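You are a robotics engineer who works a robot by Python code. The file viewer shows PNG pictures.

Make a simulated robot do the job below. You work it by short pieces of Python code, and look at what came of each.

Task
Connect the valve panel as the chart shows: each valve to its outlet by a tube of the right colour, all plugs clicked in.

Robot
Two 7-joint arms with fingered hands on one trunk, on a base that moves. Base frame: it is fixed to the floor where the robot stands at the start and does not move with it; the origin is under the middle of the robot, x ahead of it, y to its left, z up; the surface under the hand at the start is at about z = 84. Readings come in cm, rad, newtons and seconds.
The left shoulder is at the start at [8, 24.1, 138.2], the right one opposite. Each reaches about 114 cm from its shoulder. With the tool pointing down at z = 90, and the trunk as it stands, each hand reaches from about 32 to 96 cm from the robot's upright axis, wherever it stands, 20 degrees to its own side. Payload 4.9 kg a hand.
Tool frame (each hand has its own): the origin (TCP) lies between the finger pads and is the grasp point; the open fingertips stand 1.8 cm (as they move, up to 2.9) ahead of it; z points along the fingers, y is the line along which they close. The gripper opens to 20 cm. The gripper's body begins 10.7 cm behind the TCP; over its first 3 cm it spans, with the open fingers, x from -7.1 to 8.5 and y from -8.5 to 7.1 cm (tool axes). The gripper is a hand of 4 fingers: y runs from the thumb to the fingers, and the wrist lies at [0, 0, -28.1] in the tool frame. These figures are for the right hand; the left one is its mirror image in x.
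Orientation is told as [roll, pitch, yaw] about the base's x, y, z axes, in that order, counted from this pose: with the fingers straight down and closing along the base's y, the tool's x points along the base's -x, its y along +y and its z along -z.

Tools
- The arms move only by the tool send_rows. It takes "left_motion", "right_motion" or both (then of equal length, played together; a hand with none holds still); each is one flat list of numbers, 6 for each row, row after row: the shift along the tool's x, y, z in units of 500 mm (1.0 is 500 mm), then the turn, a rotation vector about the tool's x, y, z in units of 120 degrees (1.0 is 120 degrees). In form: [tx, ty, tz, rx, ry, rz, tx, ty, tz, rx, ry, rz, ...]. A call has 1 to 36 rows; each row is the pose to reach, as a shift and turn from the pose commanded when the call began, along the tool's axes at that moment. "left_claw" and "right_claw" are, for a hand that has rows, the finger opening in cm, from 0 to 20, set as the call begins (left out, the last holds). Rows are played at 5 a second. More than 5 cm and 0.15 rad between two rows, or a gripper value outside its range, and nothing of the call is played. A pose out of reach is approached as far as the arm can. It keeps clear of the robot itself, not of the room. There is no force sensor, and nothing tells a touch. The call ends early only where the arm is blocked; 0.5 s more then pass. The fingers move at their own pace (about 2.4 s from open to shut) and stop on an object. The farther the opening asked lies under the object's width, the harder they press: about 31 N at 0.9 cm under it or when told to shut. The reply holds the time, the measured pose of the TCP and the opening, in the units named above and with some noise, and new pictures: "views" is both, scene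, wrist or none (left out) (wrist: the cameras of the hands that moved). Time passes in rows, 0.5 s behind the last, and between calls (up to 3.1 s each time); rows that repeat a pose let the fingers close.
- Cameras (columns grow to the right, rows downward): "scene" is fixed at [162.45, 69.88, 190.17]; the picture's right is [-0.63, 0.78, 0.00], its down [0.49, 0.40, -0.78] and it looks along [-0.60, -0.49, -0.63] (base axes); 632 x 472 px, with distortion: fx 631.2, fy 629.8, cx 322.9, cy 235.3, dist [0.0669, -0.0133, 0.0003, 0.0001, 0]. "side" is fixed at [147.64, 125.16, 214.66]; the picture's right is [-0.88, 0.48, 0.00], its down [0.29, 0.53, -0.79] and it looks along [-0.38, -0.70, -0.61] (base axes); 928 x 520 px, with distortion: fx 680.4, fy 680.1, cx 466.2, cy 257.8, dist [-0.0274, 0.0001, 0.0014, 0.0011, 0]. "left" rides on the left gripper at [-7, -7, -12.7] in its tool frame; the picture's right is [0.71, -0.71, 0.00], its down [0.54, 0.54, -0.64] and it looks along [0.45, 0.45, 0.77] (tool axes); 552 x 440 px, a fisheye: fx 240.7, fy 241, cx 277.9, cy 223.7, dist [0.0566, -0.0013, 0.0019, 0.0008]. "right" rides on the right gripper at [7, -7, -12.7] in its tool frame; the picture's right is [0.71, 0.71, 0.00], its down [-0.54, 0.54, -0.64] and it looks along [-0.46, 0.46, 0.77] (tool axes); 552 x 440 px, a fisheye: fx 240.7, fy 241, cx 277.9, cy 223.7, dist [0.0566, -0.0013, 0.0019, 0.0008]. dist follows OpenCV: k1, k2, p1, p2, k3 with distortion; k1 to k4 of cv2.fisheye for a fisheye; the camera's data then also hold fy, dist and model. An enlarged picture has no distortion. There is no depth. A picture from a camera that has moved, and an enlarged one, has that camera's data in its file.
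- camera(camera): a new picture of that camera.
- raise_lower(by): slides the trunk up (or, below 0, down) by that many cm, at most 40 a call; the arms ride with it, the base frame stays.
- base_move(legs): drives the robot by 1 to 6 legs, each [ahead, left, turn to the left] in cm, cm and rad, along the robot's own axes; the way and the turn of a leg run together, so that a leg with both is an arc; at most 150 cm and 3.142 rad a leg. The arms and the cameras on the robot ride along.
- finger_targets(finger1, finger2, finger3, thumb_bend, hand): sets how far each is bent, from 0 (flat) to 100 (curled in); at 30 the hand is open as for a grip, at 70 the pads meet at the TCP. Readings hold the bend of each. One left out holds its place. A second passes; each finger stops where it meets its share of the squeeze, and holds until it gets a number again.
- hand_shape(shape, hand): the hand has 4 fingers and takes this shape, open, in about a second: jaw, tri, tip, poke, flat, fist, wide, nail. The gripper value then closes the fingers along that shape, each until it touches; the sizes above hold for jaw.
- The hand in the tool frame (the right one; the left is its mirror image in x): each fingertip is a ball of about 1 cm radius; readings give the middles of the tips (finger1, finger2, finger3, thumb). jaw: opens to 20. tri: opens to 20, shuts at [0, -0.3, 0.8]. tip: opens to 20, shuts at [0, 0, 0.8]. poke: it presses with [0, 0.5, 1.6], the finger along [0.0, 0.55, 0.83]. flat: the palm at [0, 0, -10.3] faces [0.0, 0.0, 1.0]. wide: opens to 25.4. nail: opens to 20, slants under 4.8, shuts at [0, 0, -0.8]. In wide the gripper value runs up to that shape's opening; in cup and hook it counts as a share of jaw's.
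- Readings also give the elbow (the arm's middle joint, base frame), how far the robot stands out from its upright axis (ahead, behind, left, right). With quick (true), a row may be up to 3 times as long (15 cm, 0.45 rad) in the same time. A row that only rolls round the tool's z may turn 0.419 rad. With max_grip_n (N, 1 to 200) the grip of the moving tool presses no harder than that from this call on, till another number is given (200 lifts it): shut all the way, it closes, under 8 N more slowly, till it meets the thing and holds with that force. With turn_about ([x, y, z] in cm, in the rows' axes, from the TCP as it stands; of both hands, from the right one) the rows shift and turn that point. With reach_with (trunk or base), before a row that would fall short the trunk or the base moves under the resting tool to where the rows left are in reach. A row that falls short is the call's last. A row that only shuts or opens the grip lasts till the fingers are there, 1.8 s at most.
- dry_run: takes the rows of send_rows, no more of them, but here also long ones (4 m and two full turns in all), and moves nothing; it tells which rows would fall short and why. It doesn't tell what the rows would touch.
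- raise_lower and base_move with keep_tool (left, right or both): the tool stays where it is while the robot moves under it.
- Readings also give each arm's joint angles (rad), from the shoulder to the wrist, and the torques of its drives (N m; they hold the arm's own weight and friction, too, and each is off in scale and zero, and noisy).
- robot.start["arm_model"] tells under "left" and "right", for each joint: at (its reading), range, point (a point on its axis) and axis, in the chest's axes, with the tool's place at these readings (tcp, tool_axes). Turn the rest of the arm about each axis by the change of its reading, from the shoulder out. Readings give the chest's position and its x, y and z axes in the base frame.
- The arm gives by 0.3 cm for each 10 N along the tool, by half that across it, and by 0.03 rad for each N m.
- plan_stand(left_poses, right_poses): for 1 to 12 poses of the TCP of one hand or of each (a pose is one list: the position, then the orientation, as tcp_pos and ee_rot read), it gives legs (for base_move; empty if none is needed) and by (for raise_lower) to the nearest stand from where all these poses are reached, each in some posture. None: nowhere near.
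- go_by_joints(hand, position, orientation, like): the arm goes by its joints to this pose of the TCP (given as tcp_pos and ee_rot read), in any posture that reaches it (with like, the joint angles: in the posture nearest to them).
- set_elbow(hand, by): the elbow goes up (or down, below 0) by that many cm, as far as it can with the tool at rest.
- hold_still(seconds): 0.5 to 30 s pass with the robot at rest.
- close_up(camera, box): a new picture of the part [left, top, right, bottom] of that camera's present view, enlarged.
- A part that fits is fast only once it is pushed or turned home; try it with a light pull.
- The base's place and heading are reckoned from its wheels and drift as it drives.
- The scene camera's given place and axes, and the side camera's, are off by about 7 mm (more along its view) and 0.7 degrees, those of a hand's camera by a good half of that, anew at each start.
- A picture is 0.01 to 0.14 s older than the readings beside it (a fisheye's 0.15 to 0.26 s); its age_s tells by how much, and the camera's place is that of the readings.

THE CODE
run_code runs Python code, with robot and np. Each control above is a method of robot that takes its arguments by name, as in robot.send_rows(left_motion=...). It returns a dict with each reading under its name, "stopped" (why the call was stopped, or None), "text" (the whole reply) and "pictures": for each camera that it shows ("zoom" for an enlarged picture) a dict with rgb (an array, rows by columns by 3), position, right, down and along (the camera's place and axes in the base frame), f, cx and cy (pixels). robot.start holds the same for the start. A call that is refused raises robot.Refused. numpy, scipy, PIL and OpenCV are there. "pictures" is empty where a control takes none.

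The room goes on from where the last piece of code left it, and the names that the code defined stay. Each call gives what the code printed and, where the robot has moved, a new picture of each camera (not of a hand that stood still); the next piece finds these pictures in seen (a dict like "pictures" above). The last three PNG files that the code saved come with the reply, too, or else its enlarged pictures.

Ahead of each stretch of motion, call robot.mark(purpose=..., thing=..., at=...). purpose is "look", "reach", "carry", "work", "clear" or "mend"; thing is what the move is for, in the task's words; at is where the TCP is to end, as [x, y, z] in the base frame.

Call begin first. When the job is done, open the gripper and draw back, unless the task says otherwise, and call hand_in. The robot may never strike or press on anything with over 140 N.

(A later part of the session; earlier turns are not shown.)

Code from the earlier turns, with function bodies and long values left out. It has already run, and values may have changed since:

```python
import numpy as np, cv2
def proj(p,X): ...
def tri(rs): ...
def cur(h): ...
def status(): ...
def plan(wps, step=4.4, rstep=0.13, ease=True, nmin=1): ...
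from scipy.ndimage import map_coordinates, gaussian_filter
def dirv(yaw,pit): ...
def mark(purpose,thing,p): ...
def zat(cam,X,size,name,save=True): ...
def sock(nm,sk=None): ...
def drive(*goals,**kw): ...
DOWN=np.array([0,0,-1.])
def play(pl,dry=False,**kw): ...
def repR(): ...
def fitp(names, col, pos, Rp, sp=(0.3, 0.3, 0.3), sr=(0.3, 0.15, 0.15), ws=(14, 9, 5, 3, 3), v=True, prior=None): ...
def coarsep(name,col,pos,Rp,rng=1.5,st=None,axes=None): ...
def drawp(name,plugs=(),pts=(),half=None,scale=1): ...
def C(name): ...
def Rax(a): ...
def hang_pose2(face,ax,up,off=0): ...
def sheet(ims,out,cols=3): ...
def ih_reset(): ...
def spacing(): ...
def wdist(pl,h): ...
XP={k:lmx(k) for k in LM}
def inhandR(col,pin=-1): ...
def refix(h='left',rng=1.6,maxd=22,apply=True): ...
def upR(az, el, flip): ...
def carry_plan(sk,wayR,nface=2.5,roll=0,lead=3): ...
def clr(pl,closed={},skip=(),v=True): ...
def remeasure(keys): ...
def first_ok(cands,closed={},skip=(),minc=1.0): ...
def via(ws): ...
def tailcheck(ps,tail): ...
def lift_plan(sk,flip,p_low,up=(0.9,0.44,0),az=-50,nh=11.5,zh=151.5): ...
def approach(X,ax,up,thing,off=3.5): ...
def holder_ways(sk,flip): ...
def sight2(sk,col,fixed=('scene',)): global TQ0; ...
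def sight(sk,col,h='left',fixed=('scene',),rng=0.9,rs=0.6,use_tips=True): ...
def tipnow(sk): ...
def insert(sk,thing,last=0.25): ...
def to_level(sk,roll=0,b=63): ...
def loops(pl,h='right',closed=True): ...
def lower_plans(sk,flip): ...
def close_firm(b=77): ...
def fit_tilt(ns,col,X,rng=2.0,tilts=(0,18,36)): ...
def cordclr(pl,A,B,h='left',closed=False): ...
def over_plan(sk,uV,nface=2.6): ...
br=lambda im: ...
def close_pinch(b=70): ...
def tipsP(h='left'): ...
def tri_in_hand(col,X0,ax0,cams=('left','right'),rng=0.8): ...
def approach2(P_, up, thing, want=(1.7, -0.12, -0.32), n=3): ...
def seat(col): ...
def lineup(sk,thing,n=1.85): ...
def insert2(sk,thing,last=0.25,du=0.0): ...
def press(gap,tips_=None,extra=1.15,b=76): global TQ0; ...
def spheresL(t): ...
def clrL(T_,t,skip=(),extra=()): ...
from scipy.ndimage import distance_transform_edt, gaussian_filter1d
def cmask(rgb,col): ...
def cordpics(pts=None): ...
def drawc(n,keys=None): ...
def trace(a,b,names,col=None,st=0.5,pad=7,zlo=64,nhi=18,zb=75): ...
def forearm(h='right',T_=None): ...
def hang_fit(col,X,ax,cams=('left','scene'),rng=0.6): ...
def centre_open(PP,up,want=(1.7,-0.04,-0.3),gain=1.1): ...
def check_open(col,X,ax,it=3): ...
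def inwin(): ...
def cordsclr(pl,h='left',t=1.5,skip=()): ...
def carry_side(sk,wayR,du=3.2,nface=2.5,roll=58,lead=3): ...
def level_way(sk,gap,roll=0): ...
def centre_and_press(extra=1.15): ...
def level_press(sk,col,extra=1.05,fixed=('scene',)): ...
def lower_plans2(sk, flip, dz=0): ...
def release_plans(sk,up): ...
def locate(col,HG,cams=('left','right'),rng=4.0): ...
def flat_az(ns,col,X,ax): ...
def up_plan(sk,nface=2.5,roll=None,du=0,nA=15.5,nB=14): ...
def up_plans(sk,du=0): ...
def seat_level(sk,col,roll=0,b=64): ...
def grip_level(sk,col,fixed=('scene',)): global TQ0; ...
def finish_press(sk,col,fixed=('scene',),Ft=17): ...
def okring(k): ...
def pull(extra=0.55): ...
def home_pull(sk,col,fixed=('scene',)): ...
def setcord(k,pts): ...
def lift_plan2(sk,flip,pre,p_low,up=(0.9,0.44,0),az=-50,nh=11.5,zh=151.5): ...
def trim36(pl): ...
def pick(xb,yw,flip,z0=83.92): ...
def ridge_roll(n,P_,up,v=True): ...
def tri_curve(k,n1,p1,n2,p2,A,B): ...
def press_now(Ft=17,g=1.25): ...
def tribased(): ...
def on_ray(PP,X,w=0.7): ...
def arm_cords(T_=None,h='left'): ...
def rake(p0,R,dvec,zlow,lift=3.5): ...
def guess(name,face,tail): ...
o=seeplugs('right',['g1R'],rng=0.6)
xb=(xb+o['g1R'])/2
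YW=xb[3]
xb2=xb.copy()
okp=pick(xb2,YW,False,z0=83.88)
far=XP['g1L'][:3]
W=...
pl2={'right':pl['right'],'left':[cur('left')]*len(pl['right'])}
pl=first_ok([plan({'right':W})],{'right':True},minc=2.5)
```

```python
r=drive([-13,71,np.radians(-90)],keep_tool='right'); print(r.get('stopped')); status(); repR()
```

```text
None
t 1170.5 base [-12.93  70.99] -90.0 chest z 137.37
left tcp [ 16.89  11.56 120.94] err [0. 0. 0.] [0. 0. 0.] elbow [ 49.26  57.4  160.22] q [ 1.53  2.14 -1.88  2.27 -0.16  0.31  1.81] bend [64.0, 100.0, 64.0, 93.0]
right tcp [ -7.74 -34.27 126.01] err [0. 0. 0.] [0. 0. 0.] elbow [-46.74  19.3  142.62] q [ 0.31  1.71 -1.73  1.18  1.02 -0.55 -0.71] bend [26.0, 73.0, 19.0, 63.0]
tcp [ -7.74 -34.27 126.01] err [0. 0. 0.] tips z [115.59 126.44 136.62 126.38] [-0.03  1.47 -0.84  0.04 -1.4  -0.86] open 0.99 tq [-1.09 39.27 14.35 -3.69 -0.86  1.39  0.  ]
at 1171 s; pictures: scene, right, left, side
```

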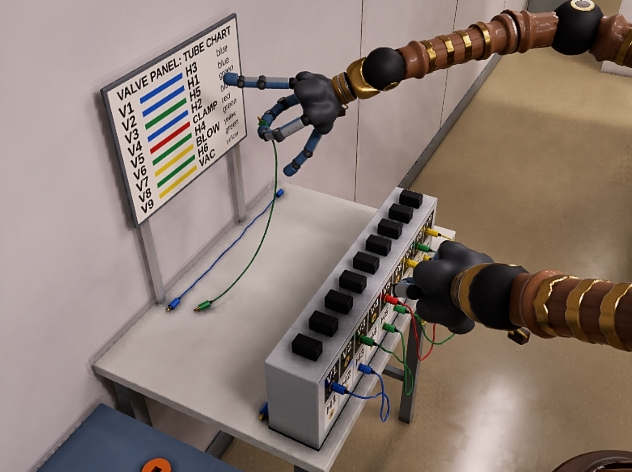

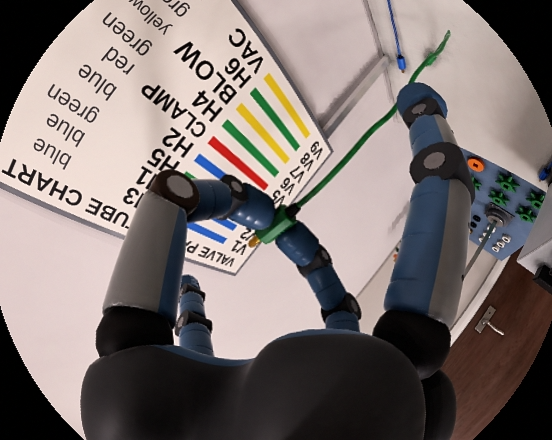

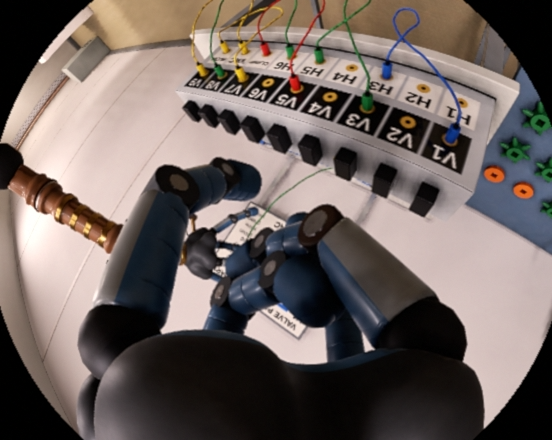

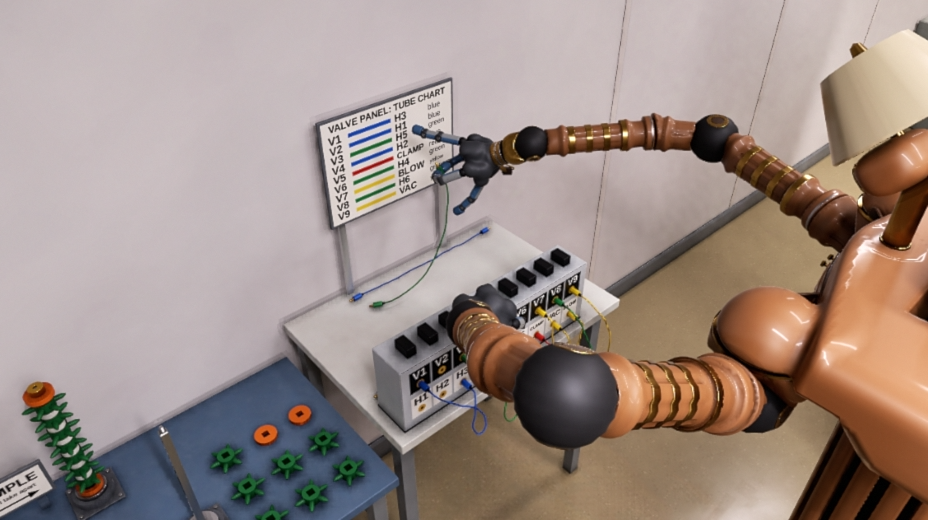

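```python
im=refix(); 
UPH=np.array([0.8,0.6,0]); pl,HG=lift_plan('V6',False,(-1,-35),UPH); print(len(pl['left']),wdist(pl,'right'),wdist(pl,'left'))
pl=first_ok([pl],{'right':True}); 
if pl: cordsclr(pl,t=2.75)
a=zat('scene',[5,-42,85],110,'a',0); sheet([a['rgb'],im],'a',2)
```

```text
left [('V1', 33), ('V2', 55), ('V3', 32), ('V4', 41), ('V5', 39)] shift [-0.22  1.19 -0.21] rot [-0.01  0.03 -0.13] res 0.7
true - reckoned [-0.31  1.06 -0.26]
panel clearance of the hanging plug 8.0 hang [-6.92 13.08 99.98]
32 [77. 78. 78. 79. 79. 80. 81. 82. 82. 83. 83. 83. 82. 81. 80. 78. 75. 72. 69. 66. 63. 60. 57. 54. 51. 49. 46. 44. 43. 42. 41. 41.] [45. 45. 45. 45. 45. 45. 45. 45. 45. 45. 45. 45. 45. 45. 45. 45. 45. 45. 45. 45. 45. 45. 44. 43. 41. 40. 39. 38. 38. 38. 38. 38.]
rows 32 every row is in reach
right chart 9.9 (row 3, at [-12.6   0.   -1. ]); wall 14.9 (row 6, at [-12.6   0.   -1. ]); blocks 18.4 (row 0, at [12.6  0.  -1. ])
left V5 10.5 (row 31, at [4.  0.  0.9]); V3 11.9 (row 29, at [ 6.   0.  -1.2]); panel 12.0 (row 28, at [ 6.   0.  -1.2])
hands 26.4 (row 31)
candidate 0
left to cords: []
at 1171 s; pictures: scene, side, a.png
```

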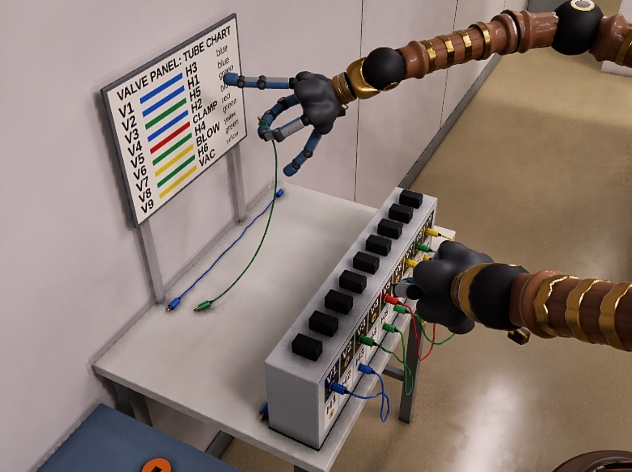

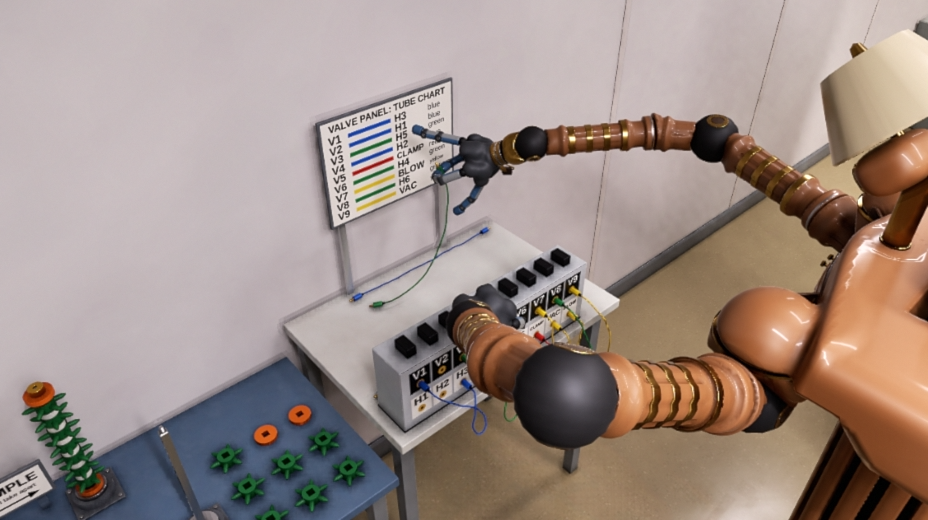

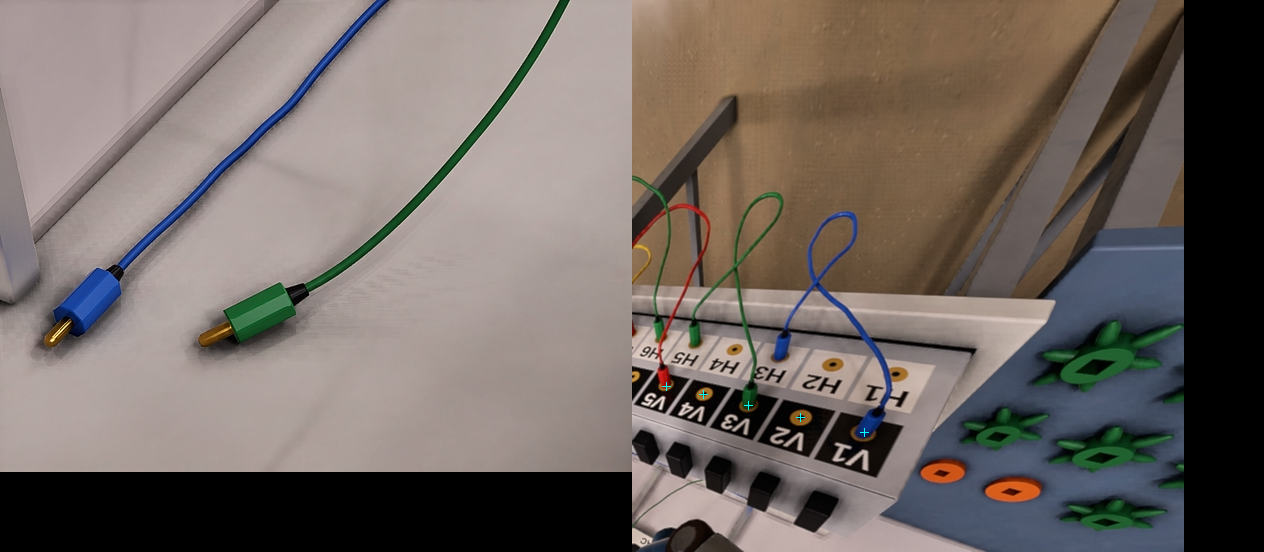

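```python
mark('carry','green tube',pl['right'][-1][0]); play(pl); status(); repR()
```

```text
t 1178.1 base [-13.24  72.05] -90.0 chest z 137.34
left tcp [  0.07  18.01 102.23] err [ 0.03 -0.3  -0.06] [0.13 0.02 0.13] elbow [ 47.69  40.17 147.07] q [ 1.07  1.85 -2.3   2.45 -0.24 -0.39  1.71] bend [64.0, 100.0, 64.0, 93.0]
right tcp [ -5.74  11.81 151.38] err [-0.15  0.31 -0.12] [-0.2  -0.11 -0.04] elbow [-62.78  28.18 147.37] q [ 0.71  1.75 -1.03  2.38  0.91 -1.18 -0.37] bend [26.0, 73.0, 19.0, 63.0]
tcp [ -5.74  11.81 151.38] err [-0.15  0.31 -0.12] tips z [140.08 151.62 163.14 151.56] [-0.03  1.47 -0.84  0.04 -1.4  -0.86] open 0.99 tq [-1.42 22.5  11.89 -6.96 -1.84  0.91 -0.06]
at 1179 s; pictures: scene, right, left, side
```

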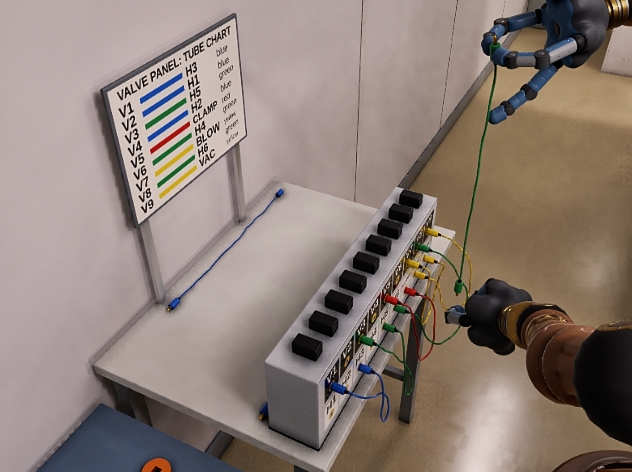

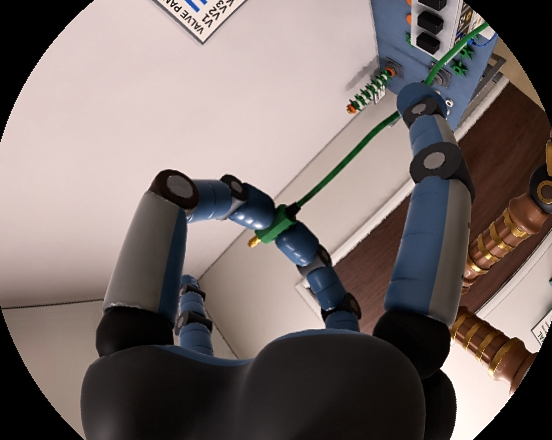

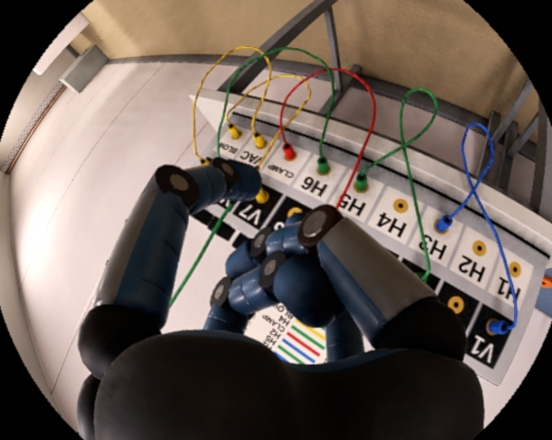

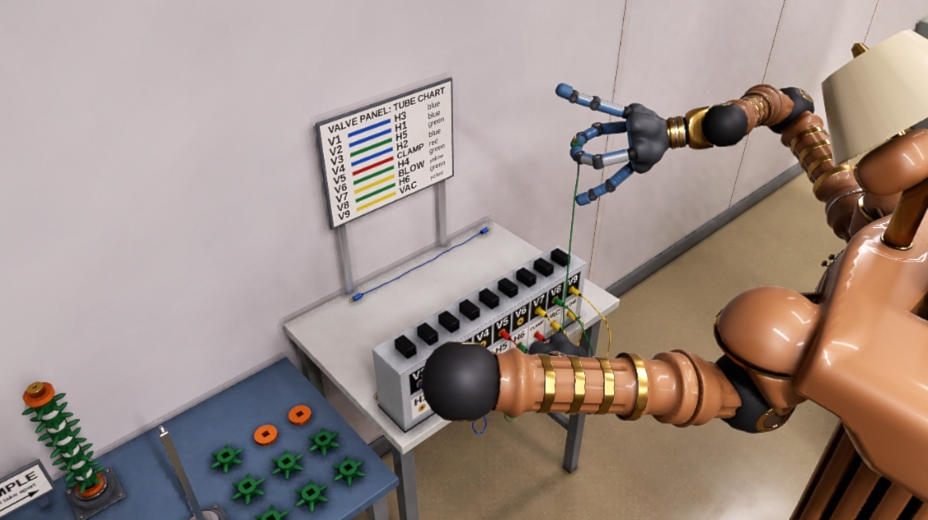

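```python
refix(); X,R_,az=hang_fit('g',HG,DOWN,rng=2.5); print(X,az); ridge_roll('wscene',(X,R_),UPH)
```

```text
left [('V2', 47), ('V6', 31), ('H4', 60), ('H3', 38), ('H5', 40)] shift [-0.06  0.28 -0.06] rot [-0.06  0.   -0.12] res 0.5
true - reckoned [ 0.11  0.21 -0.07]
['wleft'] [ -6.82  12.45 102.33] axis [-0.01 -0.   -1.  ] d [0.06 0.04 0.08] [-8.4  0.2  0.8] ['38/147']
['wscene'] [-6.82 13.17 99.65] axis [ 0.   -0.01 -1.  ] d [ 0.14  0.05 -0.04] [ 3.   0.8 -0.1] ['99/110']
tri [ -5.12  13.87 102.11] [0.69 0.69]
axis [-0.05  0.01 -1.  ] flat normals at az 14 +45k [np.int64(50), np.int64(28), np.int64(26)]
left only left face from pinch (ax,left,up) [-0.68 -0.39 -8.35] axis left/up deg [ 1.8 -1.9]
tri left face from pinch (ax,left,up) [-0.88  0.22 -6.34] axis left/up deg [ 1.8 -1.9]
[ -5.58  14.15 102.54] 13.822453734192749
ridges [0.08, 0.34, 0.51, 0.64, 0.73, 0.98] sides [-0.89  0.73]
flats off by [(-16, np.float64(0.13)), (-17, np.float64(0.127)), (-18, np.float64(0.127)), (15, np.float64(0.12))] flat az 53
at 1179 s; pictures: a.png
```

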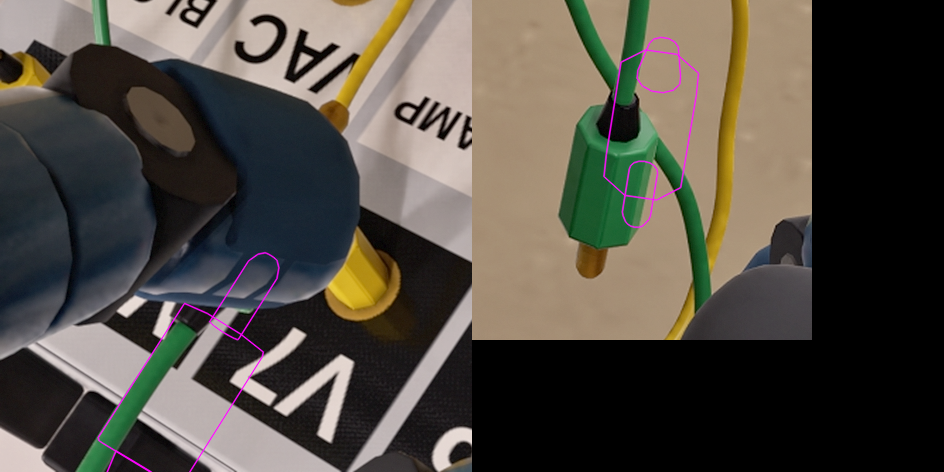

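```python
def hang_scene(col,HG):
    zat('scene',HG,60,'wscene',0); P0=(np.array(HG,float),Rax(DOWN)); p,_=coarsep('wscene',col,*P0,rng=2.0); f=fitp(['wscene'],col,p,P0[1],sp=(.5,.5,.3),sr=(.3,.1,.1),ws=(7,4,3,3),v=False)
    c=C('wscene')['position']; d=(f[0]-c)/np.linalg.norm(f[0]-c); zat('left',f[0]+[0,0,4],120,'wl2',0); cl=C('wl2'); m=cmask(cl['rgb'],col).astype(float); dt=distance_transform_edt(m); sc=[]
    ss=np.arange(-3,3.01,0.05)
    for s in ss:
        q=proj(cl,f[0]+d*s-np.outer(np.linspace(3.7,5.5,8),f[1][:,0])); sc.append(map_coordinates(dt,[q[:,1],q[:,0]],order=1).mean())
    s=ss[np.argmax(sc)]; X_=f[0]+d*s; print('scene',f[0],f[1][:,0],'s',round(s,2),'score',round(max(sc),1),'->',X_)
    sheet([br(drawp('wl2',[(X_,f[1])],half=236)),drawp('wscene',[(X_,f[1])],half=170)],'a',2); return X_,f[1]
X,R_=hang_scene('g',HG); ro,fl=ridge_roll('wscene',(X,R_),UPH); print(flat_az(['wscene'],'g',X,R_[:,0]))
```

```text
scene [-6.82 13.17 99.65] [ 0.   -0.01 -1.  ] s 0.1 score 7.7 -> [-6.89 13.16 99.59]
ridges [-0.78, -0.64, -0.14, 0.46, 0.53, 0.79] sides [-0.78  0.79]
flats off by [(-5, np.float64(0.224)), (-6, np.float64(0.224)), (-7, np.float64(0.224)), (-4, np.float64(0.221))] flat az 42
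[(89.3, [43.0]), (85.4, [45.0]), (84.6, [41.0]), (80.8, [38.0]), (71.8, [22.0]), (70.2, [20.0])]
43.0
at 1179 s; pictures: a.png
```

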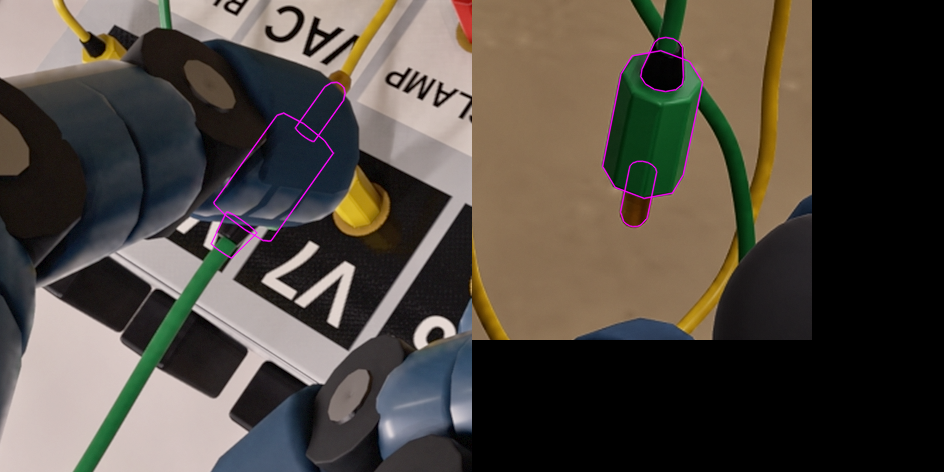

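```python
ax=R_[:,0]; UPH=np.array([np.cos(np.radians(42)),np.sin(np.radians(42)),0])
T1=hang_pose2(X,ax,UPH,2.6); pl=plan({'left':[T1]},step=2.5); pl=first_ok([pl]); cordsclr(pl,t=2.75); print(wdist(pl,'left'))
mark('reach','green tube',T1[0]); play(pl); status()
```

```text
rows 4 every row is in reach
left V5 7.8 (row 3, at [ 6.   0.  -1.2]); panel 10.3 (row 3, at [ 6.   0.  -1.2]); blocks 11.8 (row 3, at [ 6.   0.  -1.2])
candidate 0
left to cords: []
[38. 38. 38. 38.]
t 1179.9 base [-13.13  72.26] -90.0 chest z 137.3
left tcp [ -4.42  15.21 101.78] err [ 0.02 -0.19 -0.09] [-0.06 -0.02  0.04] elbow [ 43.73  34.41 145.55] q [ 0.9   1.82 -2.29  2.43 -0.14 -0.59  1.75] bend [64.0, 100.0, 64.0, 93.0]
right tcp [ -5.63  12.02 151.33] err [-0.14  0.31 -0.17] [-0.22 -0.09 -0.15] elbow [-62.67  28.38 147.37] q [ 0.71  1.75 -1.03  2.38  0.91 -1.18 -0.37] bend [26.0, 73.0, 19.0, 63.0]
at 1180 s; pictures: scene, left, side
```

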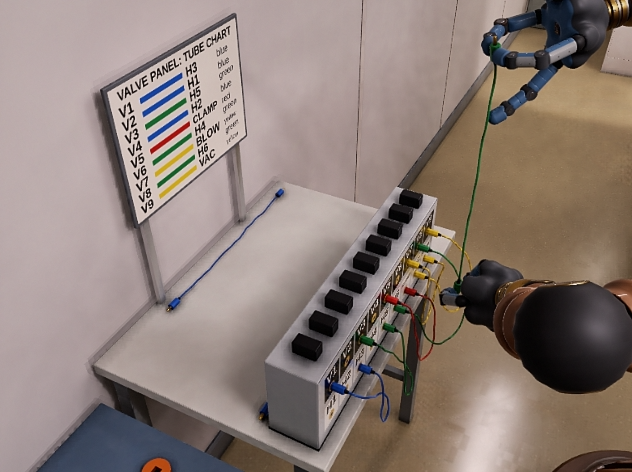

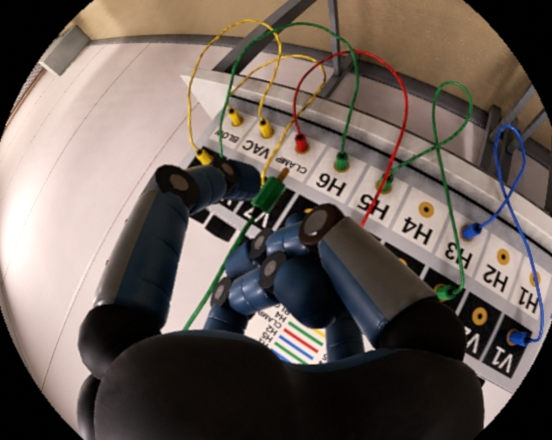

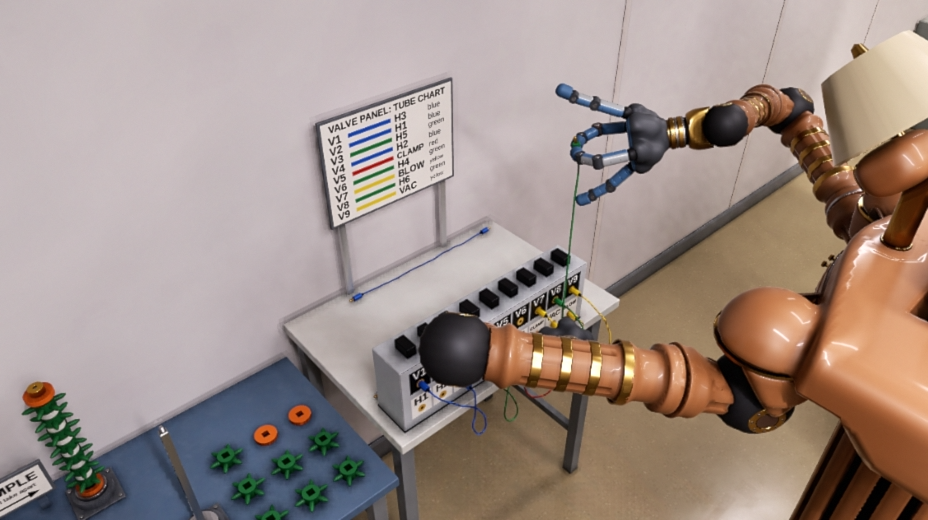

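```python
PP=check_open('g',X,ax); ridge_roll('wleft',PP,UPH)
def cross_scene(PP,Xs):
    c1=C('wleft')['position']; c2=C('wscene')['position']; u_=lambda v:v/np.linalg.norm(v)
    Xn,e=tri([(c1,u_(PP[0]-c1)),(c2,u_(Xs-c2))]); Xn=c1+u_(PP[0]-c1)*((Xn-c1)@u_(PP[0]-c1)); print('crossed',Xn,np.round(e,2),'left only',PP[0]); return Xn
Xs=X.copy(); X=cross_scene(PP,Xs); tribased()
```

```text
left face from pinch (ax,left,up) [ 2.17 -0.27 -2.72] axis left/up deg [0.6 2.7]
[-6.78 12.68 99.08] flats off by 2 [(150, 0.01), (153, 0.0), (149, 0.0)]
ridges [-0.85, -0.58, 0.04, 0.38, 0.65, 0.84] sides [-0.85  0.84]
flats off by [(6, np.float64(0.224)), (5, np.float64(0.224)), (4, np.float64(0.224)), (3, np.float64(0.224))] flat az 36
crossed [-6.58 13.09 99.2 ] [0.25 0.25] left only [-6.78 12.68 99.08]
tri-based [ 2.04 -0.1  -2.3 ]
at 1180 s; pictures: a.png
```

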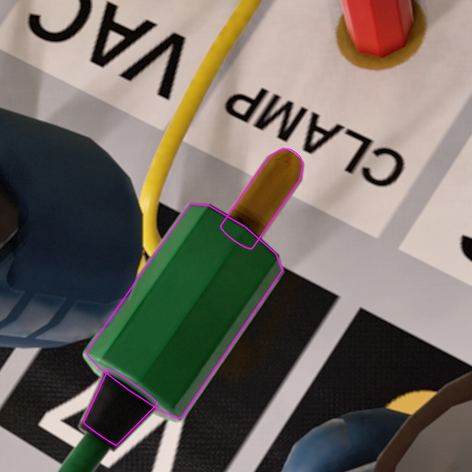

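```python
UPH=np.array([np.cos(np.radians(38)),np.sin(np.radians(38)),0]); P2=on_ray(PP,X,0.8)
a_=(PP[1][:,0]+ax)/2; P2=(P2[0],Rax(a_/np.linalg.norm(a_)))
approach2(P2,UPH,'green tube',want=(1.62,0.02,-0.27))
```

```text
rows 3 every row is in reach
left V5 5.9 (row 2, at [ 6.   0.  -1.2]); panel 8.3 (row 2, at [ 6.   0.  -1.2]); V7 9.6 (row 2, at [4.  0.  0.9])
candidate 0
t 1181.1 base [-13.13  72.26] -90.0 chest z 137.3
left tcp [ -5.98  13.6  101.37] err [-0.09 -0.16 -0.1 ] [-0.12  0.1   0.01] elbow [ 42.07  32.81 146.75] q [ 0.85  1.84 -2.28  2.36 -0.11 -0.48  1.74] bend [64.0, 100.0, 64.0, 93.0]
right tcp [ -5.65  12.03 151.33] err [-0.16  0.32 -0.17] [-0.34 -0.22  0.02] elbow [-62.67  28.38 147.37] q [ 0.71  1.75 -1.03  2.38  0.91 -1.18 -0.37] bend [26.0, 73.0, 19.0, 63.0]
at 1181 s; pictures: scene, left, side
```

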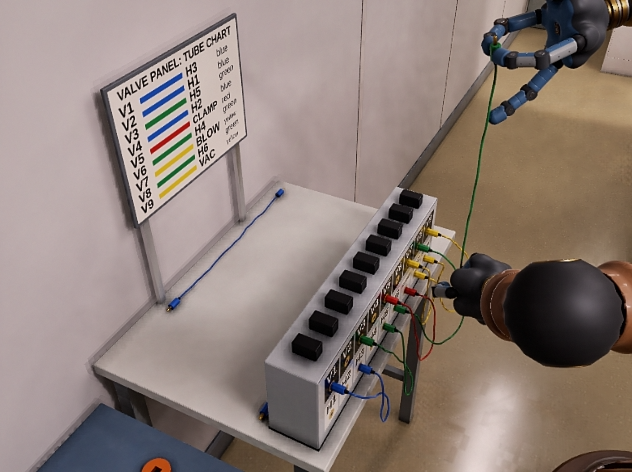

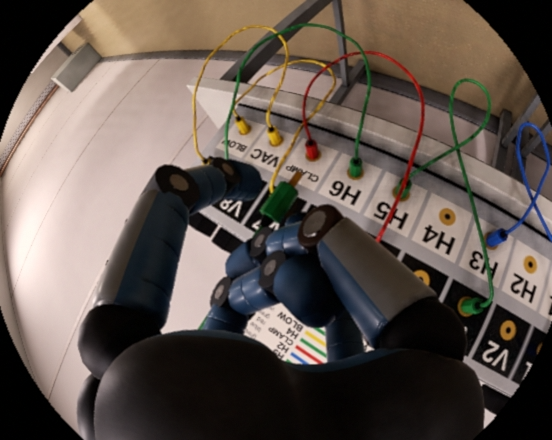

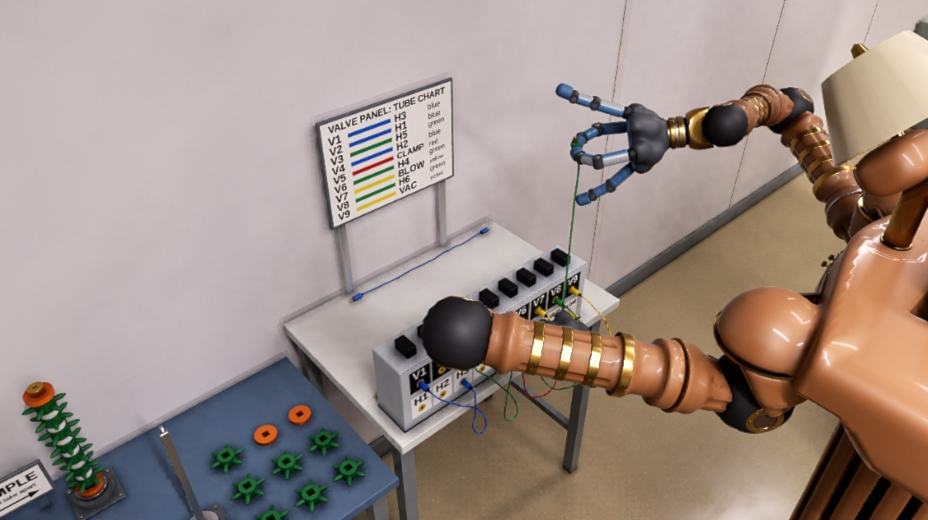

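```python
PP=check_open('g',P2[0],P2[1][:,0]); print(inwin()); tribased(); ridge_roll('wleft',PP,UPH)
```

```text
left face from pinch (ax,left,up) [ 1.67 -0.21 -0.3 ] axis left/up deg [-0.6  0.9]
[-6.62 12.83 99.13] flats off by -2 [(178, 0.0), (177, 0.01), (180, 0.0)]
True
tri-based [ 1.59 -0.03 -0.11]
ridges [-1.04, -0.84, -0.59, 0.03, 0.64, 0.84] sides [-0.84  0.84]
flats off by [(1, np.float64(0.224)), (0, np.float64(0.224)), (-1, np.float64(0.224)), (-2, np.float64(0.221))] flat az 37
at 1181 s; pictures: a.png
```

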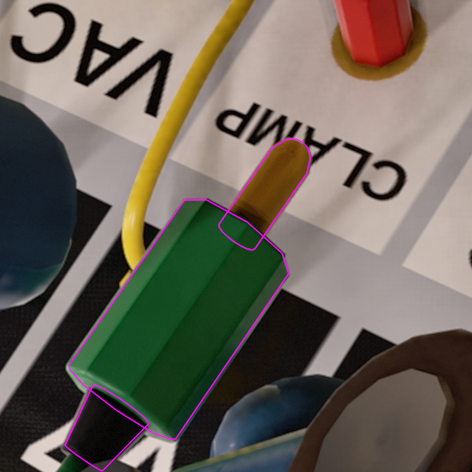

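```python
print(close_pinch(72))
```

```text
bend [67.0, 100.0, 67.0, 92.0] spacing 3.02 [-1.49 -0.02  1.03  1.53  0.03  1.13]
True
at 1182 s; pictures: scene, side
```

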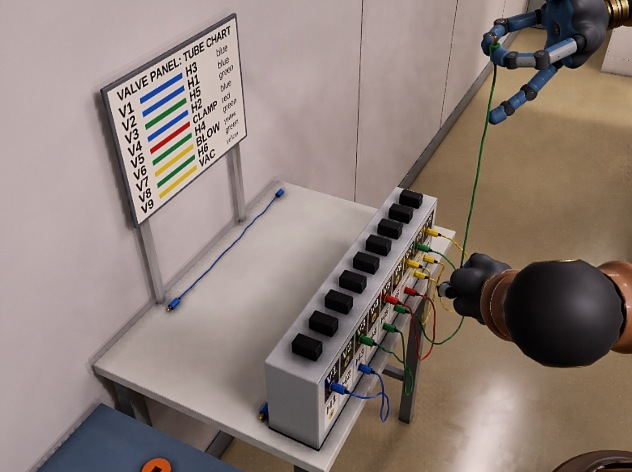

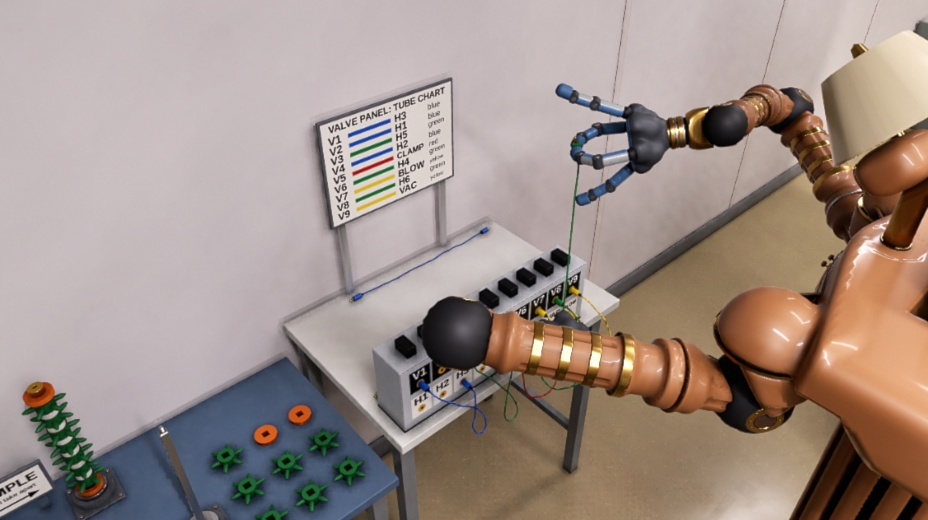

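```python
seat('g'); ih_reset(); ROLL=0; AXS=np.array([0,-1.,0]); u=sock('V6')[0]
ways=[[(np.array([u-15,13,138.]),upR(-25,15,False)),(np.array([u-24,20,111.]),upR(-25,30,False))]]
pl=first_ok((carry_plan('V6',w,nface=2.5,roll=ROLL) for w in ways),{'right':True,'left':True})
if pl:
    print(len(pl['left']),wdist(pl,'right'),wdist(pl,'left')); cordsclr(pl); cordsclr(pl,'right')
    for T_ in pl['left'][-3:]: print(clrL(T_,1.5))
```

```text
left face from pinch (ax,left,up) [ 1.83 -0.16 -0.57] axis left/up deg [0.2 2.2]
edges 154
by tips left face from pinch (ax,left,up) [ 1.65  0.1  -0.01] axis left/up deg [0.2 2.2]
rel to tips [1.54 0.12 0.13] roll -1.0 spacing 3.02
rows 24 every row is in reach
left V7 1.9 (row 23, at [ 3.5  0.  -1.2]); V5 1.9 (row 23, at [-3.5  0.  -1.2]); panel 3.4 (row 23, at [1.5 0.  0.9])
right panel 17.9 (row 12, at [ 0.  -4.5 -2.4]); blocks 18.5 (row 11, at [ 0.  -4.5 -2.4]); V9 19.4 (row 12, at [ 0.  -4.5 -2.4])
hands 13.7 (row 23)
candidate 0
24 [40. 39. 40. 41. 41. 41. 41. 41. 41. 40. 40. 39. 39. 39. 39. 39. 39. 39. 39. 39. 39. 39. 39. 39.] [41. 41. 41. 41. 42. 42. 43. 43. 43. 44. 44. 44. 45. 45. 45. 45. 45. 45. 45. 45. 45. 45. 47. 48.]
left to cords: ['V7 [] at [ 3.5  0.  -1.2]', 'V5 [] at [-3.5  0.  -1.2]']
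right to cords: []
V7 4.9 [3.5, 0.0, -1.2] | V5 5.0 [-3.5, 0.0, -1.2] | panel 7.1 [0.0, -4.5, -5.0]
V5 3.0 [-3.5, 0.0, -1.2] | V7 3.0 [3.5, 0.0, -1.2] | panel 4.7 [1.5, 0.0, 0.9]
V5 2.3 [-3.5, 0.0, -1.2] | V7 2.3 [3.5, 0.0, -1.2] | panel 3.4 [1.5, 0.0, 0.9]
at 1182 s; pictures: scene, side, a.png
```

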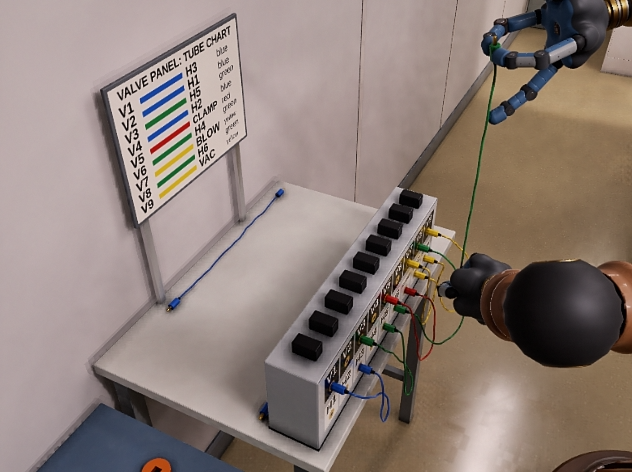

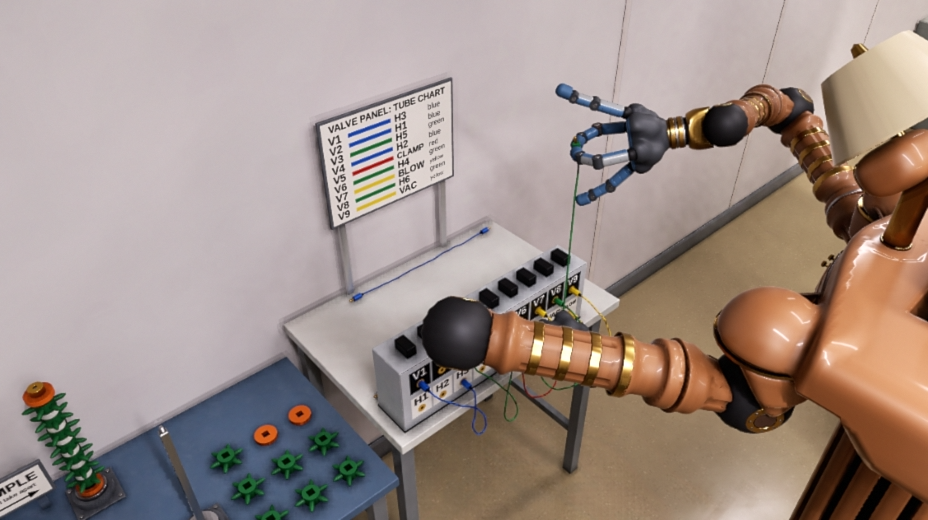

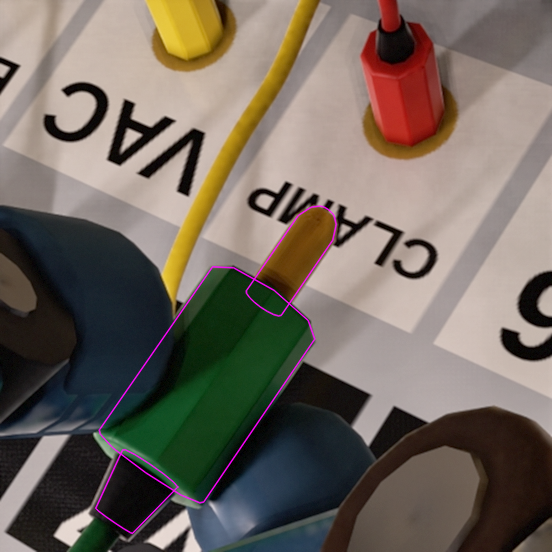

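```python
mark('carry','green tube',pl['left'][-1][0]); play(pl); status(); print(spacing())
```

```text
t 1188.4 base [-13.13  72.26] -90.0 chest z 137.1
left tcp [-6.35  4.9  98.53] err [ 0.05 -0.16  0.1 ] [-0.08 -0.17  0.14] elbow [ 23.08  22.63 149.86] q [ 0.35  1.92 -2.29  2.17  0.68 -1.08 -0.92] bend [67.0, 100.0, 67.0, 93.0]
right tcp [-30.25  19.91 110.81] err [ 0.14 -0.09 -0.19] [-0.14 -0.24 -0.06] elbow [-77.26  63.13 116.76] q [ 1.65  1.11 -1.73  2.41  1.59 -0.84 -2.08] bend [26.0, 73.0, 19.0, 63.0]
3.0186255150316343
at 1189 s; pictures: scene, right, left, side
```

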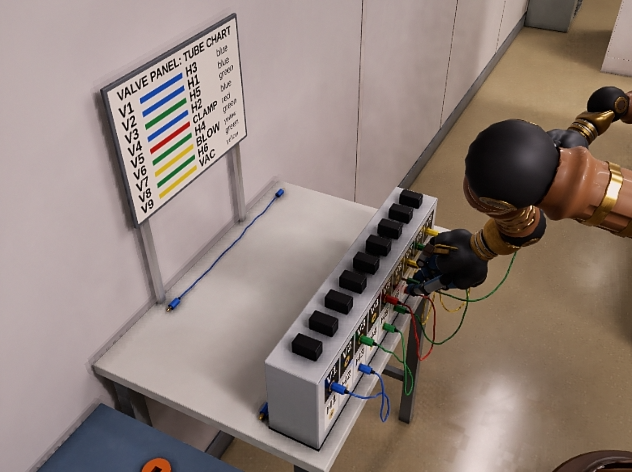

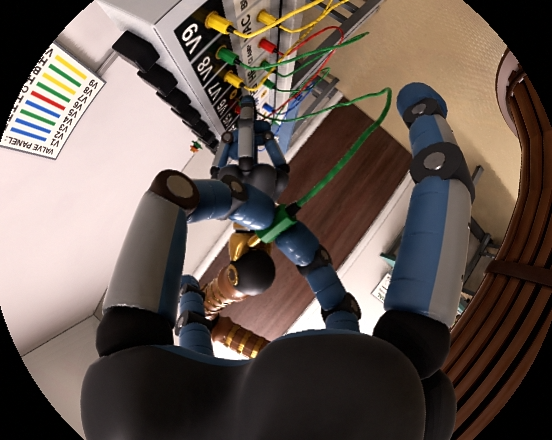

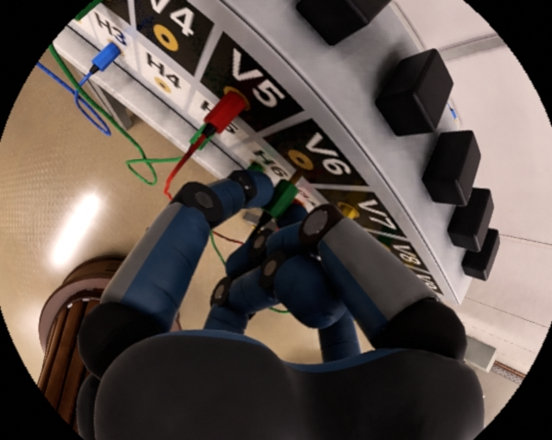

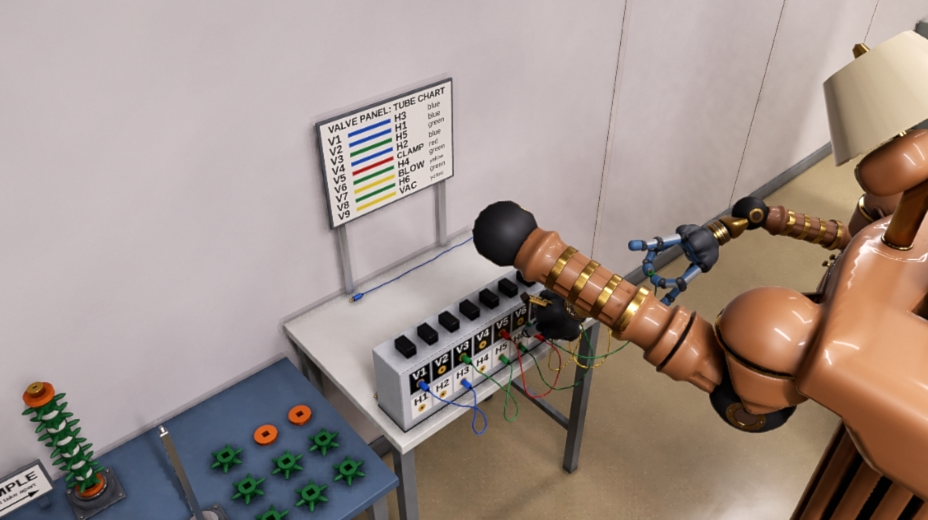

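```python
sight2('V6','g',('scene',))
```

```text
left [('V6', 60), ('V4', 56), ('V5', 40), ('V6', 34)] shift [-0.36 -0.36  0.23] rot [ 0.08  0.22 -0.79] res 1.0
scene [('V5', 44), ('V6', 58), ('H7', 30)] shift [ 0.   -0.02  0.  ] rot [ 0. -0.  0.] res 0.3
left face from pinch (ax,left,up) [ 1.78 -0.01  0.01] axis left/up deg [-2.4  1.1]
edges [np.int64(131), np.int64(62)]
tip - socket (u,n,z) [-0.28  0.81  0.52] face [-0.24  2.26  0.49] axis err deg (u,z) [-1.4  1. ]
tips [-1.52  0.03  1.1   1.49 -0.15  0.96] left by tips 0.02
off [-0.32 -0.3   0.2 ]
at 1189 s; pictures: a.png
```

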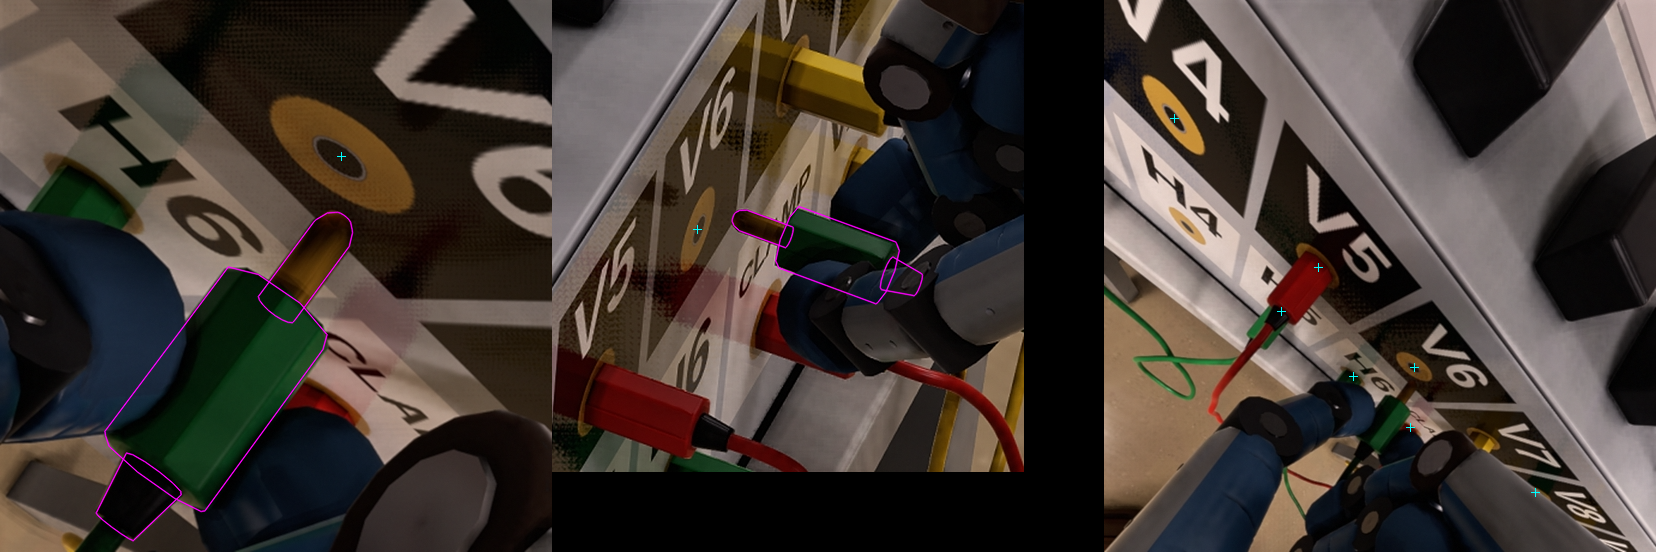

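```python
lineup('V6','green tube',n=1.9)
```

```text
tip now [-0.2   0.61 -0.06]
at 1190 s; pictures: scene, left, side
```

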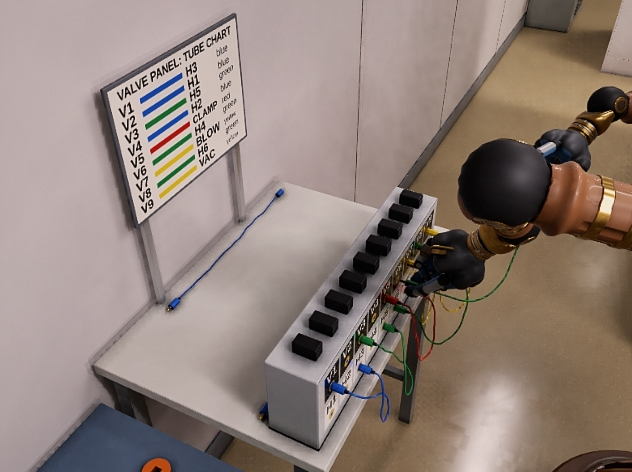

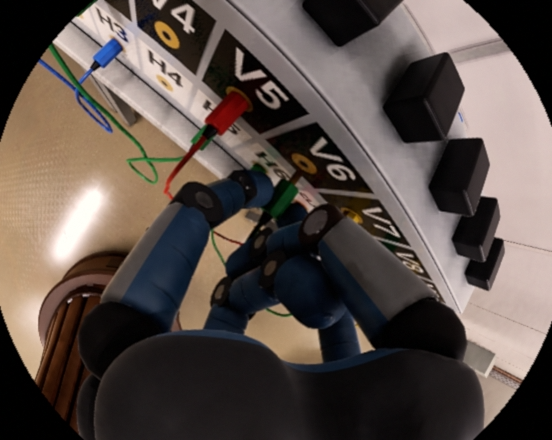

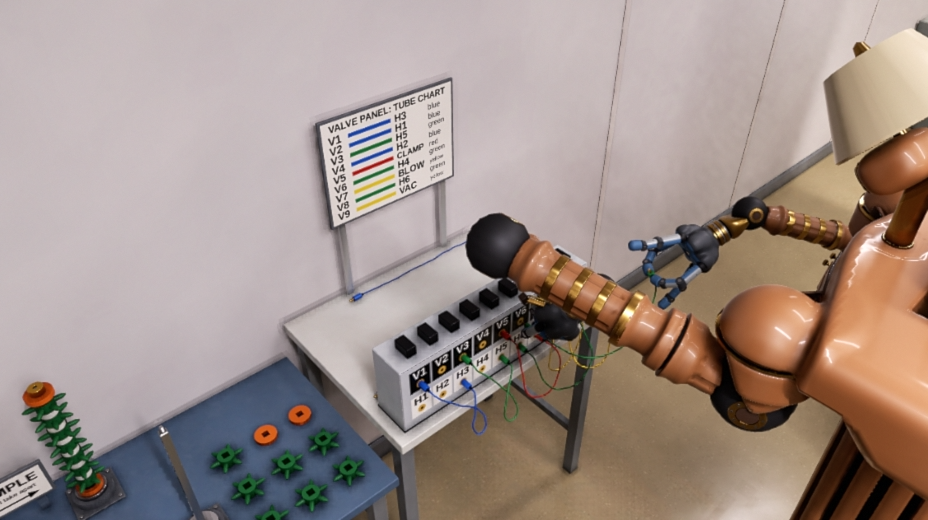

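```python
sight2('V6','g',('scene',))
```

```text
left [('V6', 51), ('V4', 58), ('V5', 32), ('V6', 35)] shift [-0.31 -0.36  0.2 ] rot [ 0.07  0.22 -0.73] res 0.9
scene [('V5', 42), ('V6', 48), ('H7', 25)] shift [ 0.   -0.01  0.  ] rot [ 0. -0. -0.] res 0.2
left face from pinch (ax,left,up) [ 1.8  -0.02 -0.03] axis left/up deg [-2.8  1. ]
edges [np.int64(135), np.int64(64)]
tip - socket (u,n,z) [-0.17  0.5  -0.1 ] face [-0.15  1.95 -0.1 ] axis err deg (u,z) [-0.8 -0.2]
tips [-1.52  0.03  1.1   1.49 -0.15  0.96] left by tips 0.02
off [-0.25 -0.39  0.21]
at 1190 s; pictures: a.png
```

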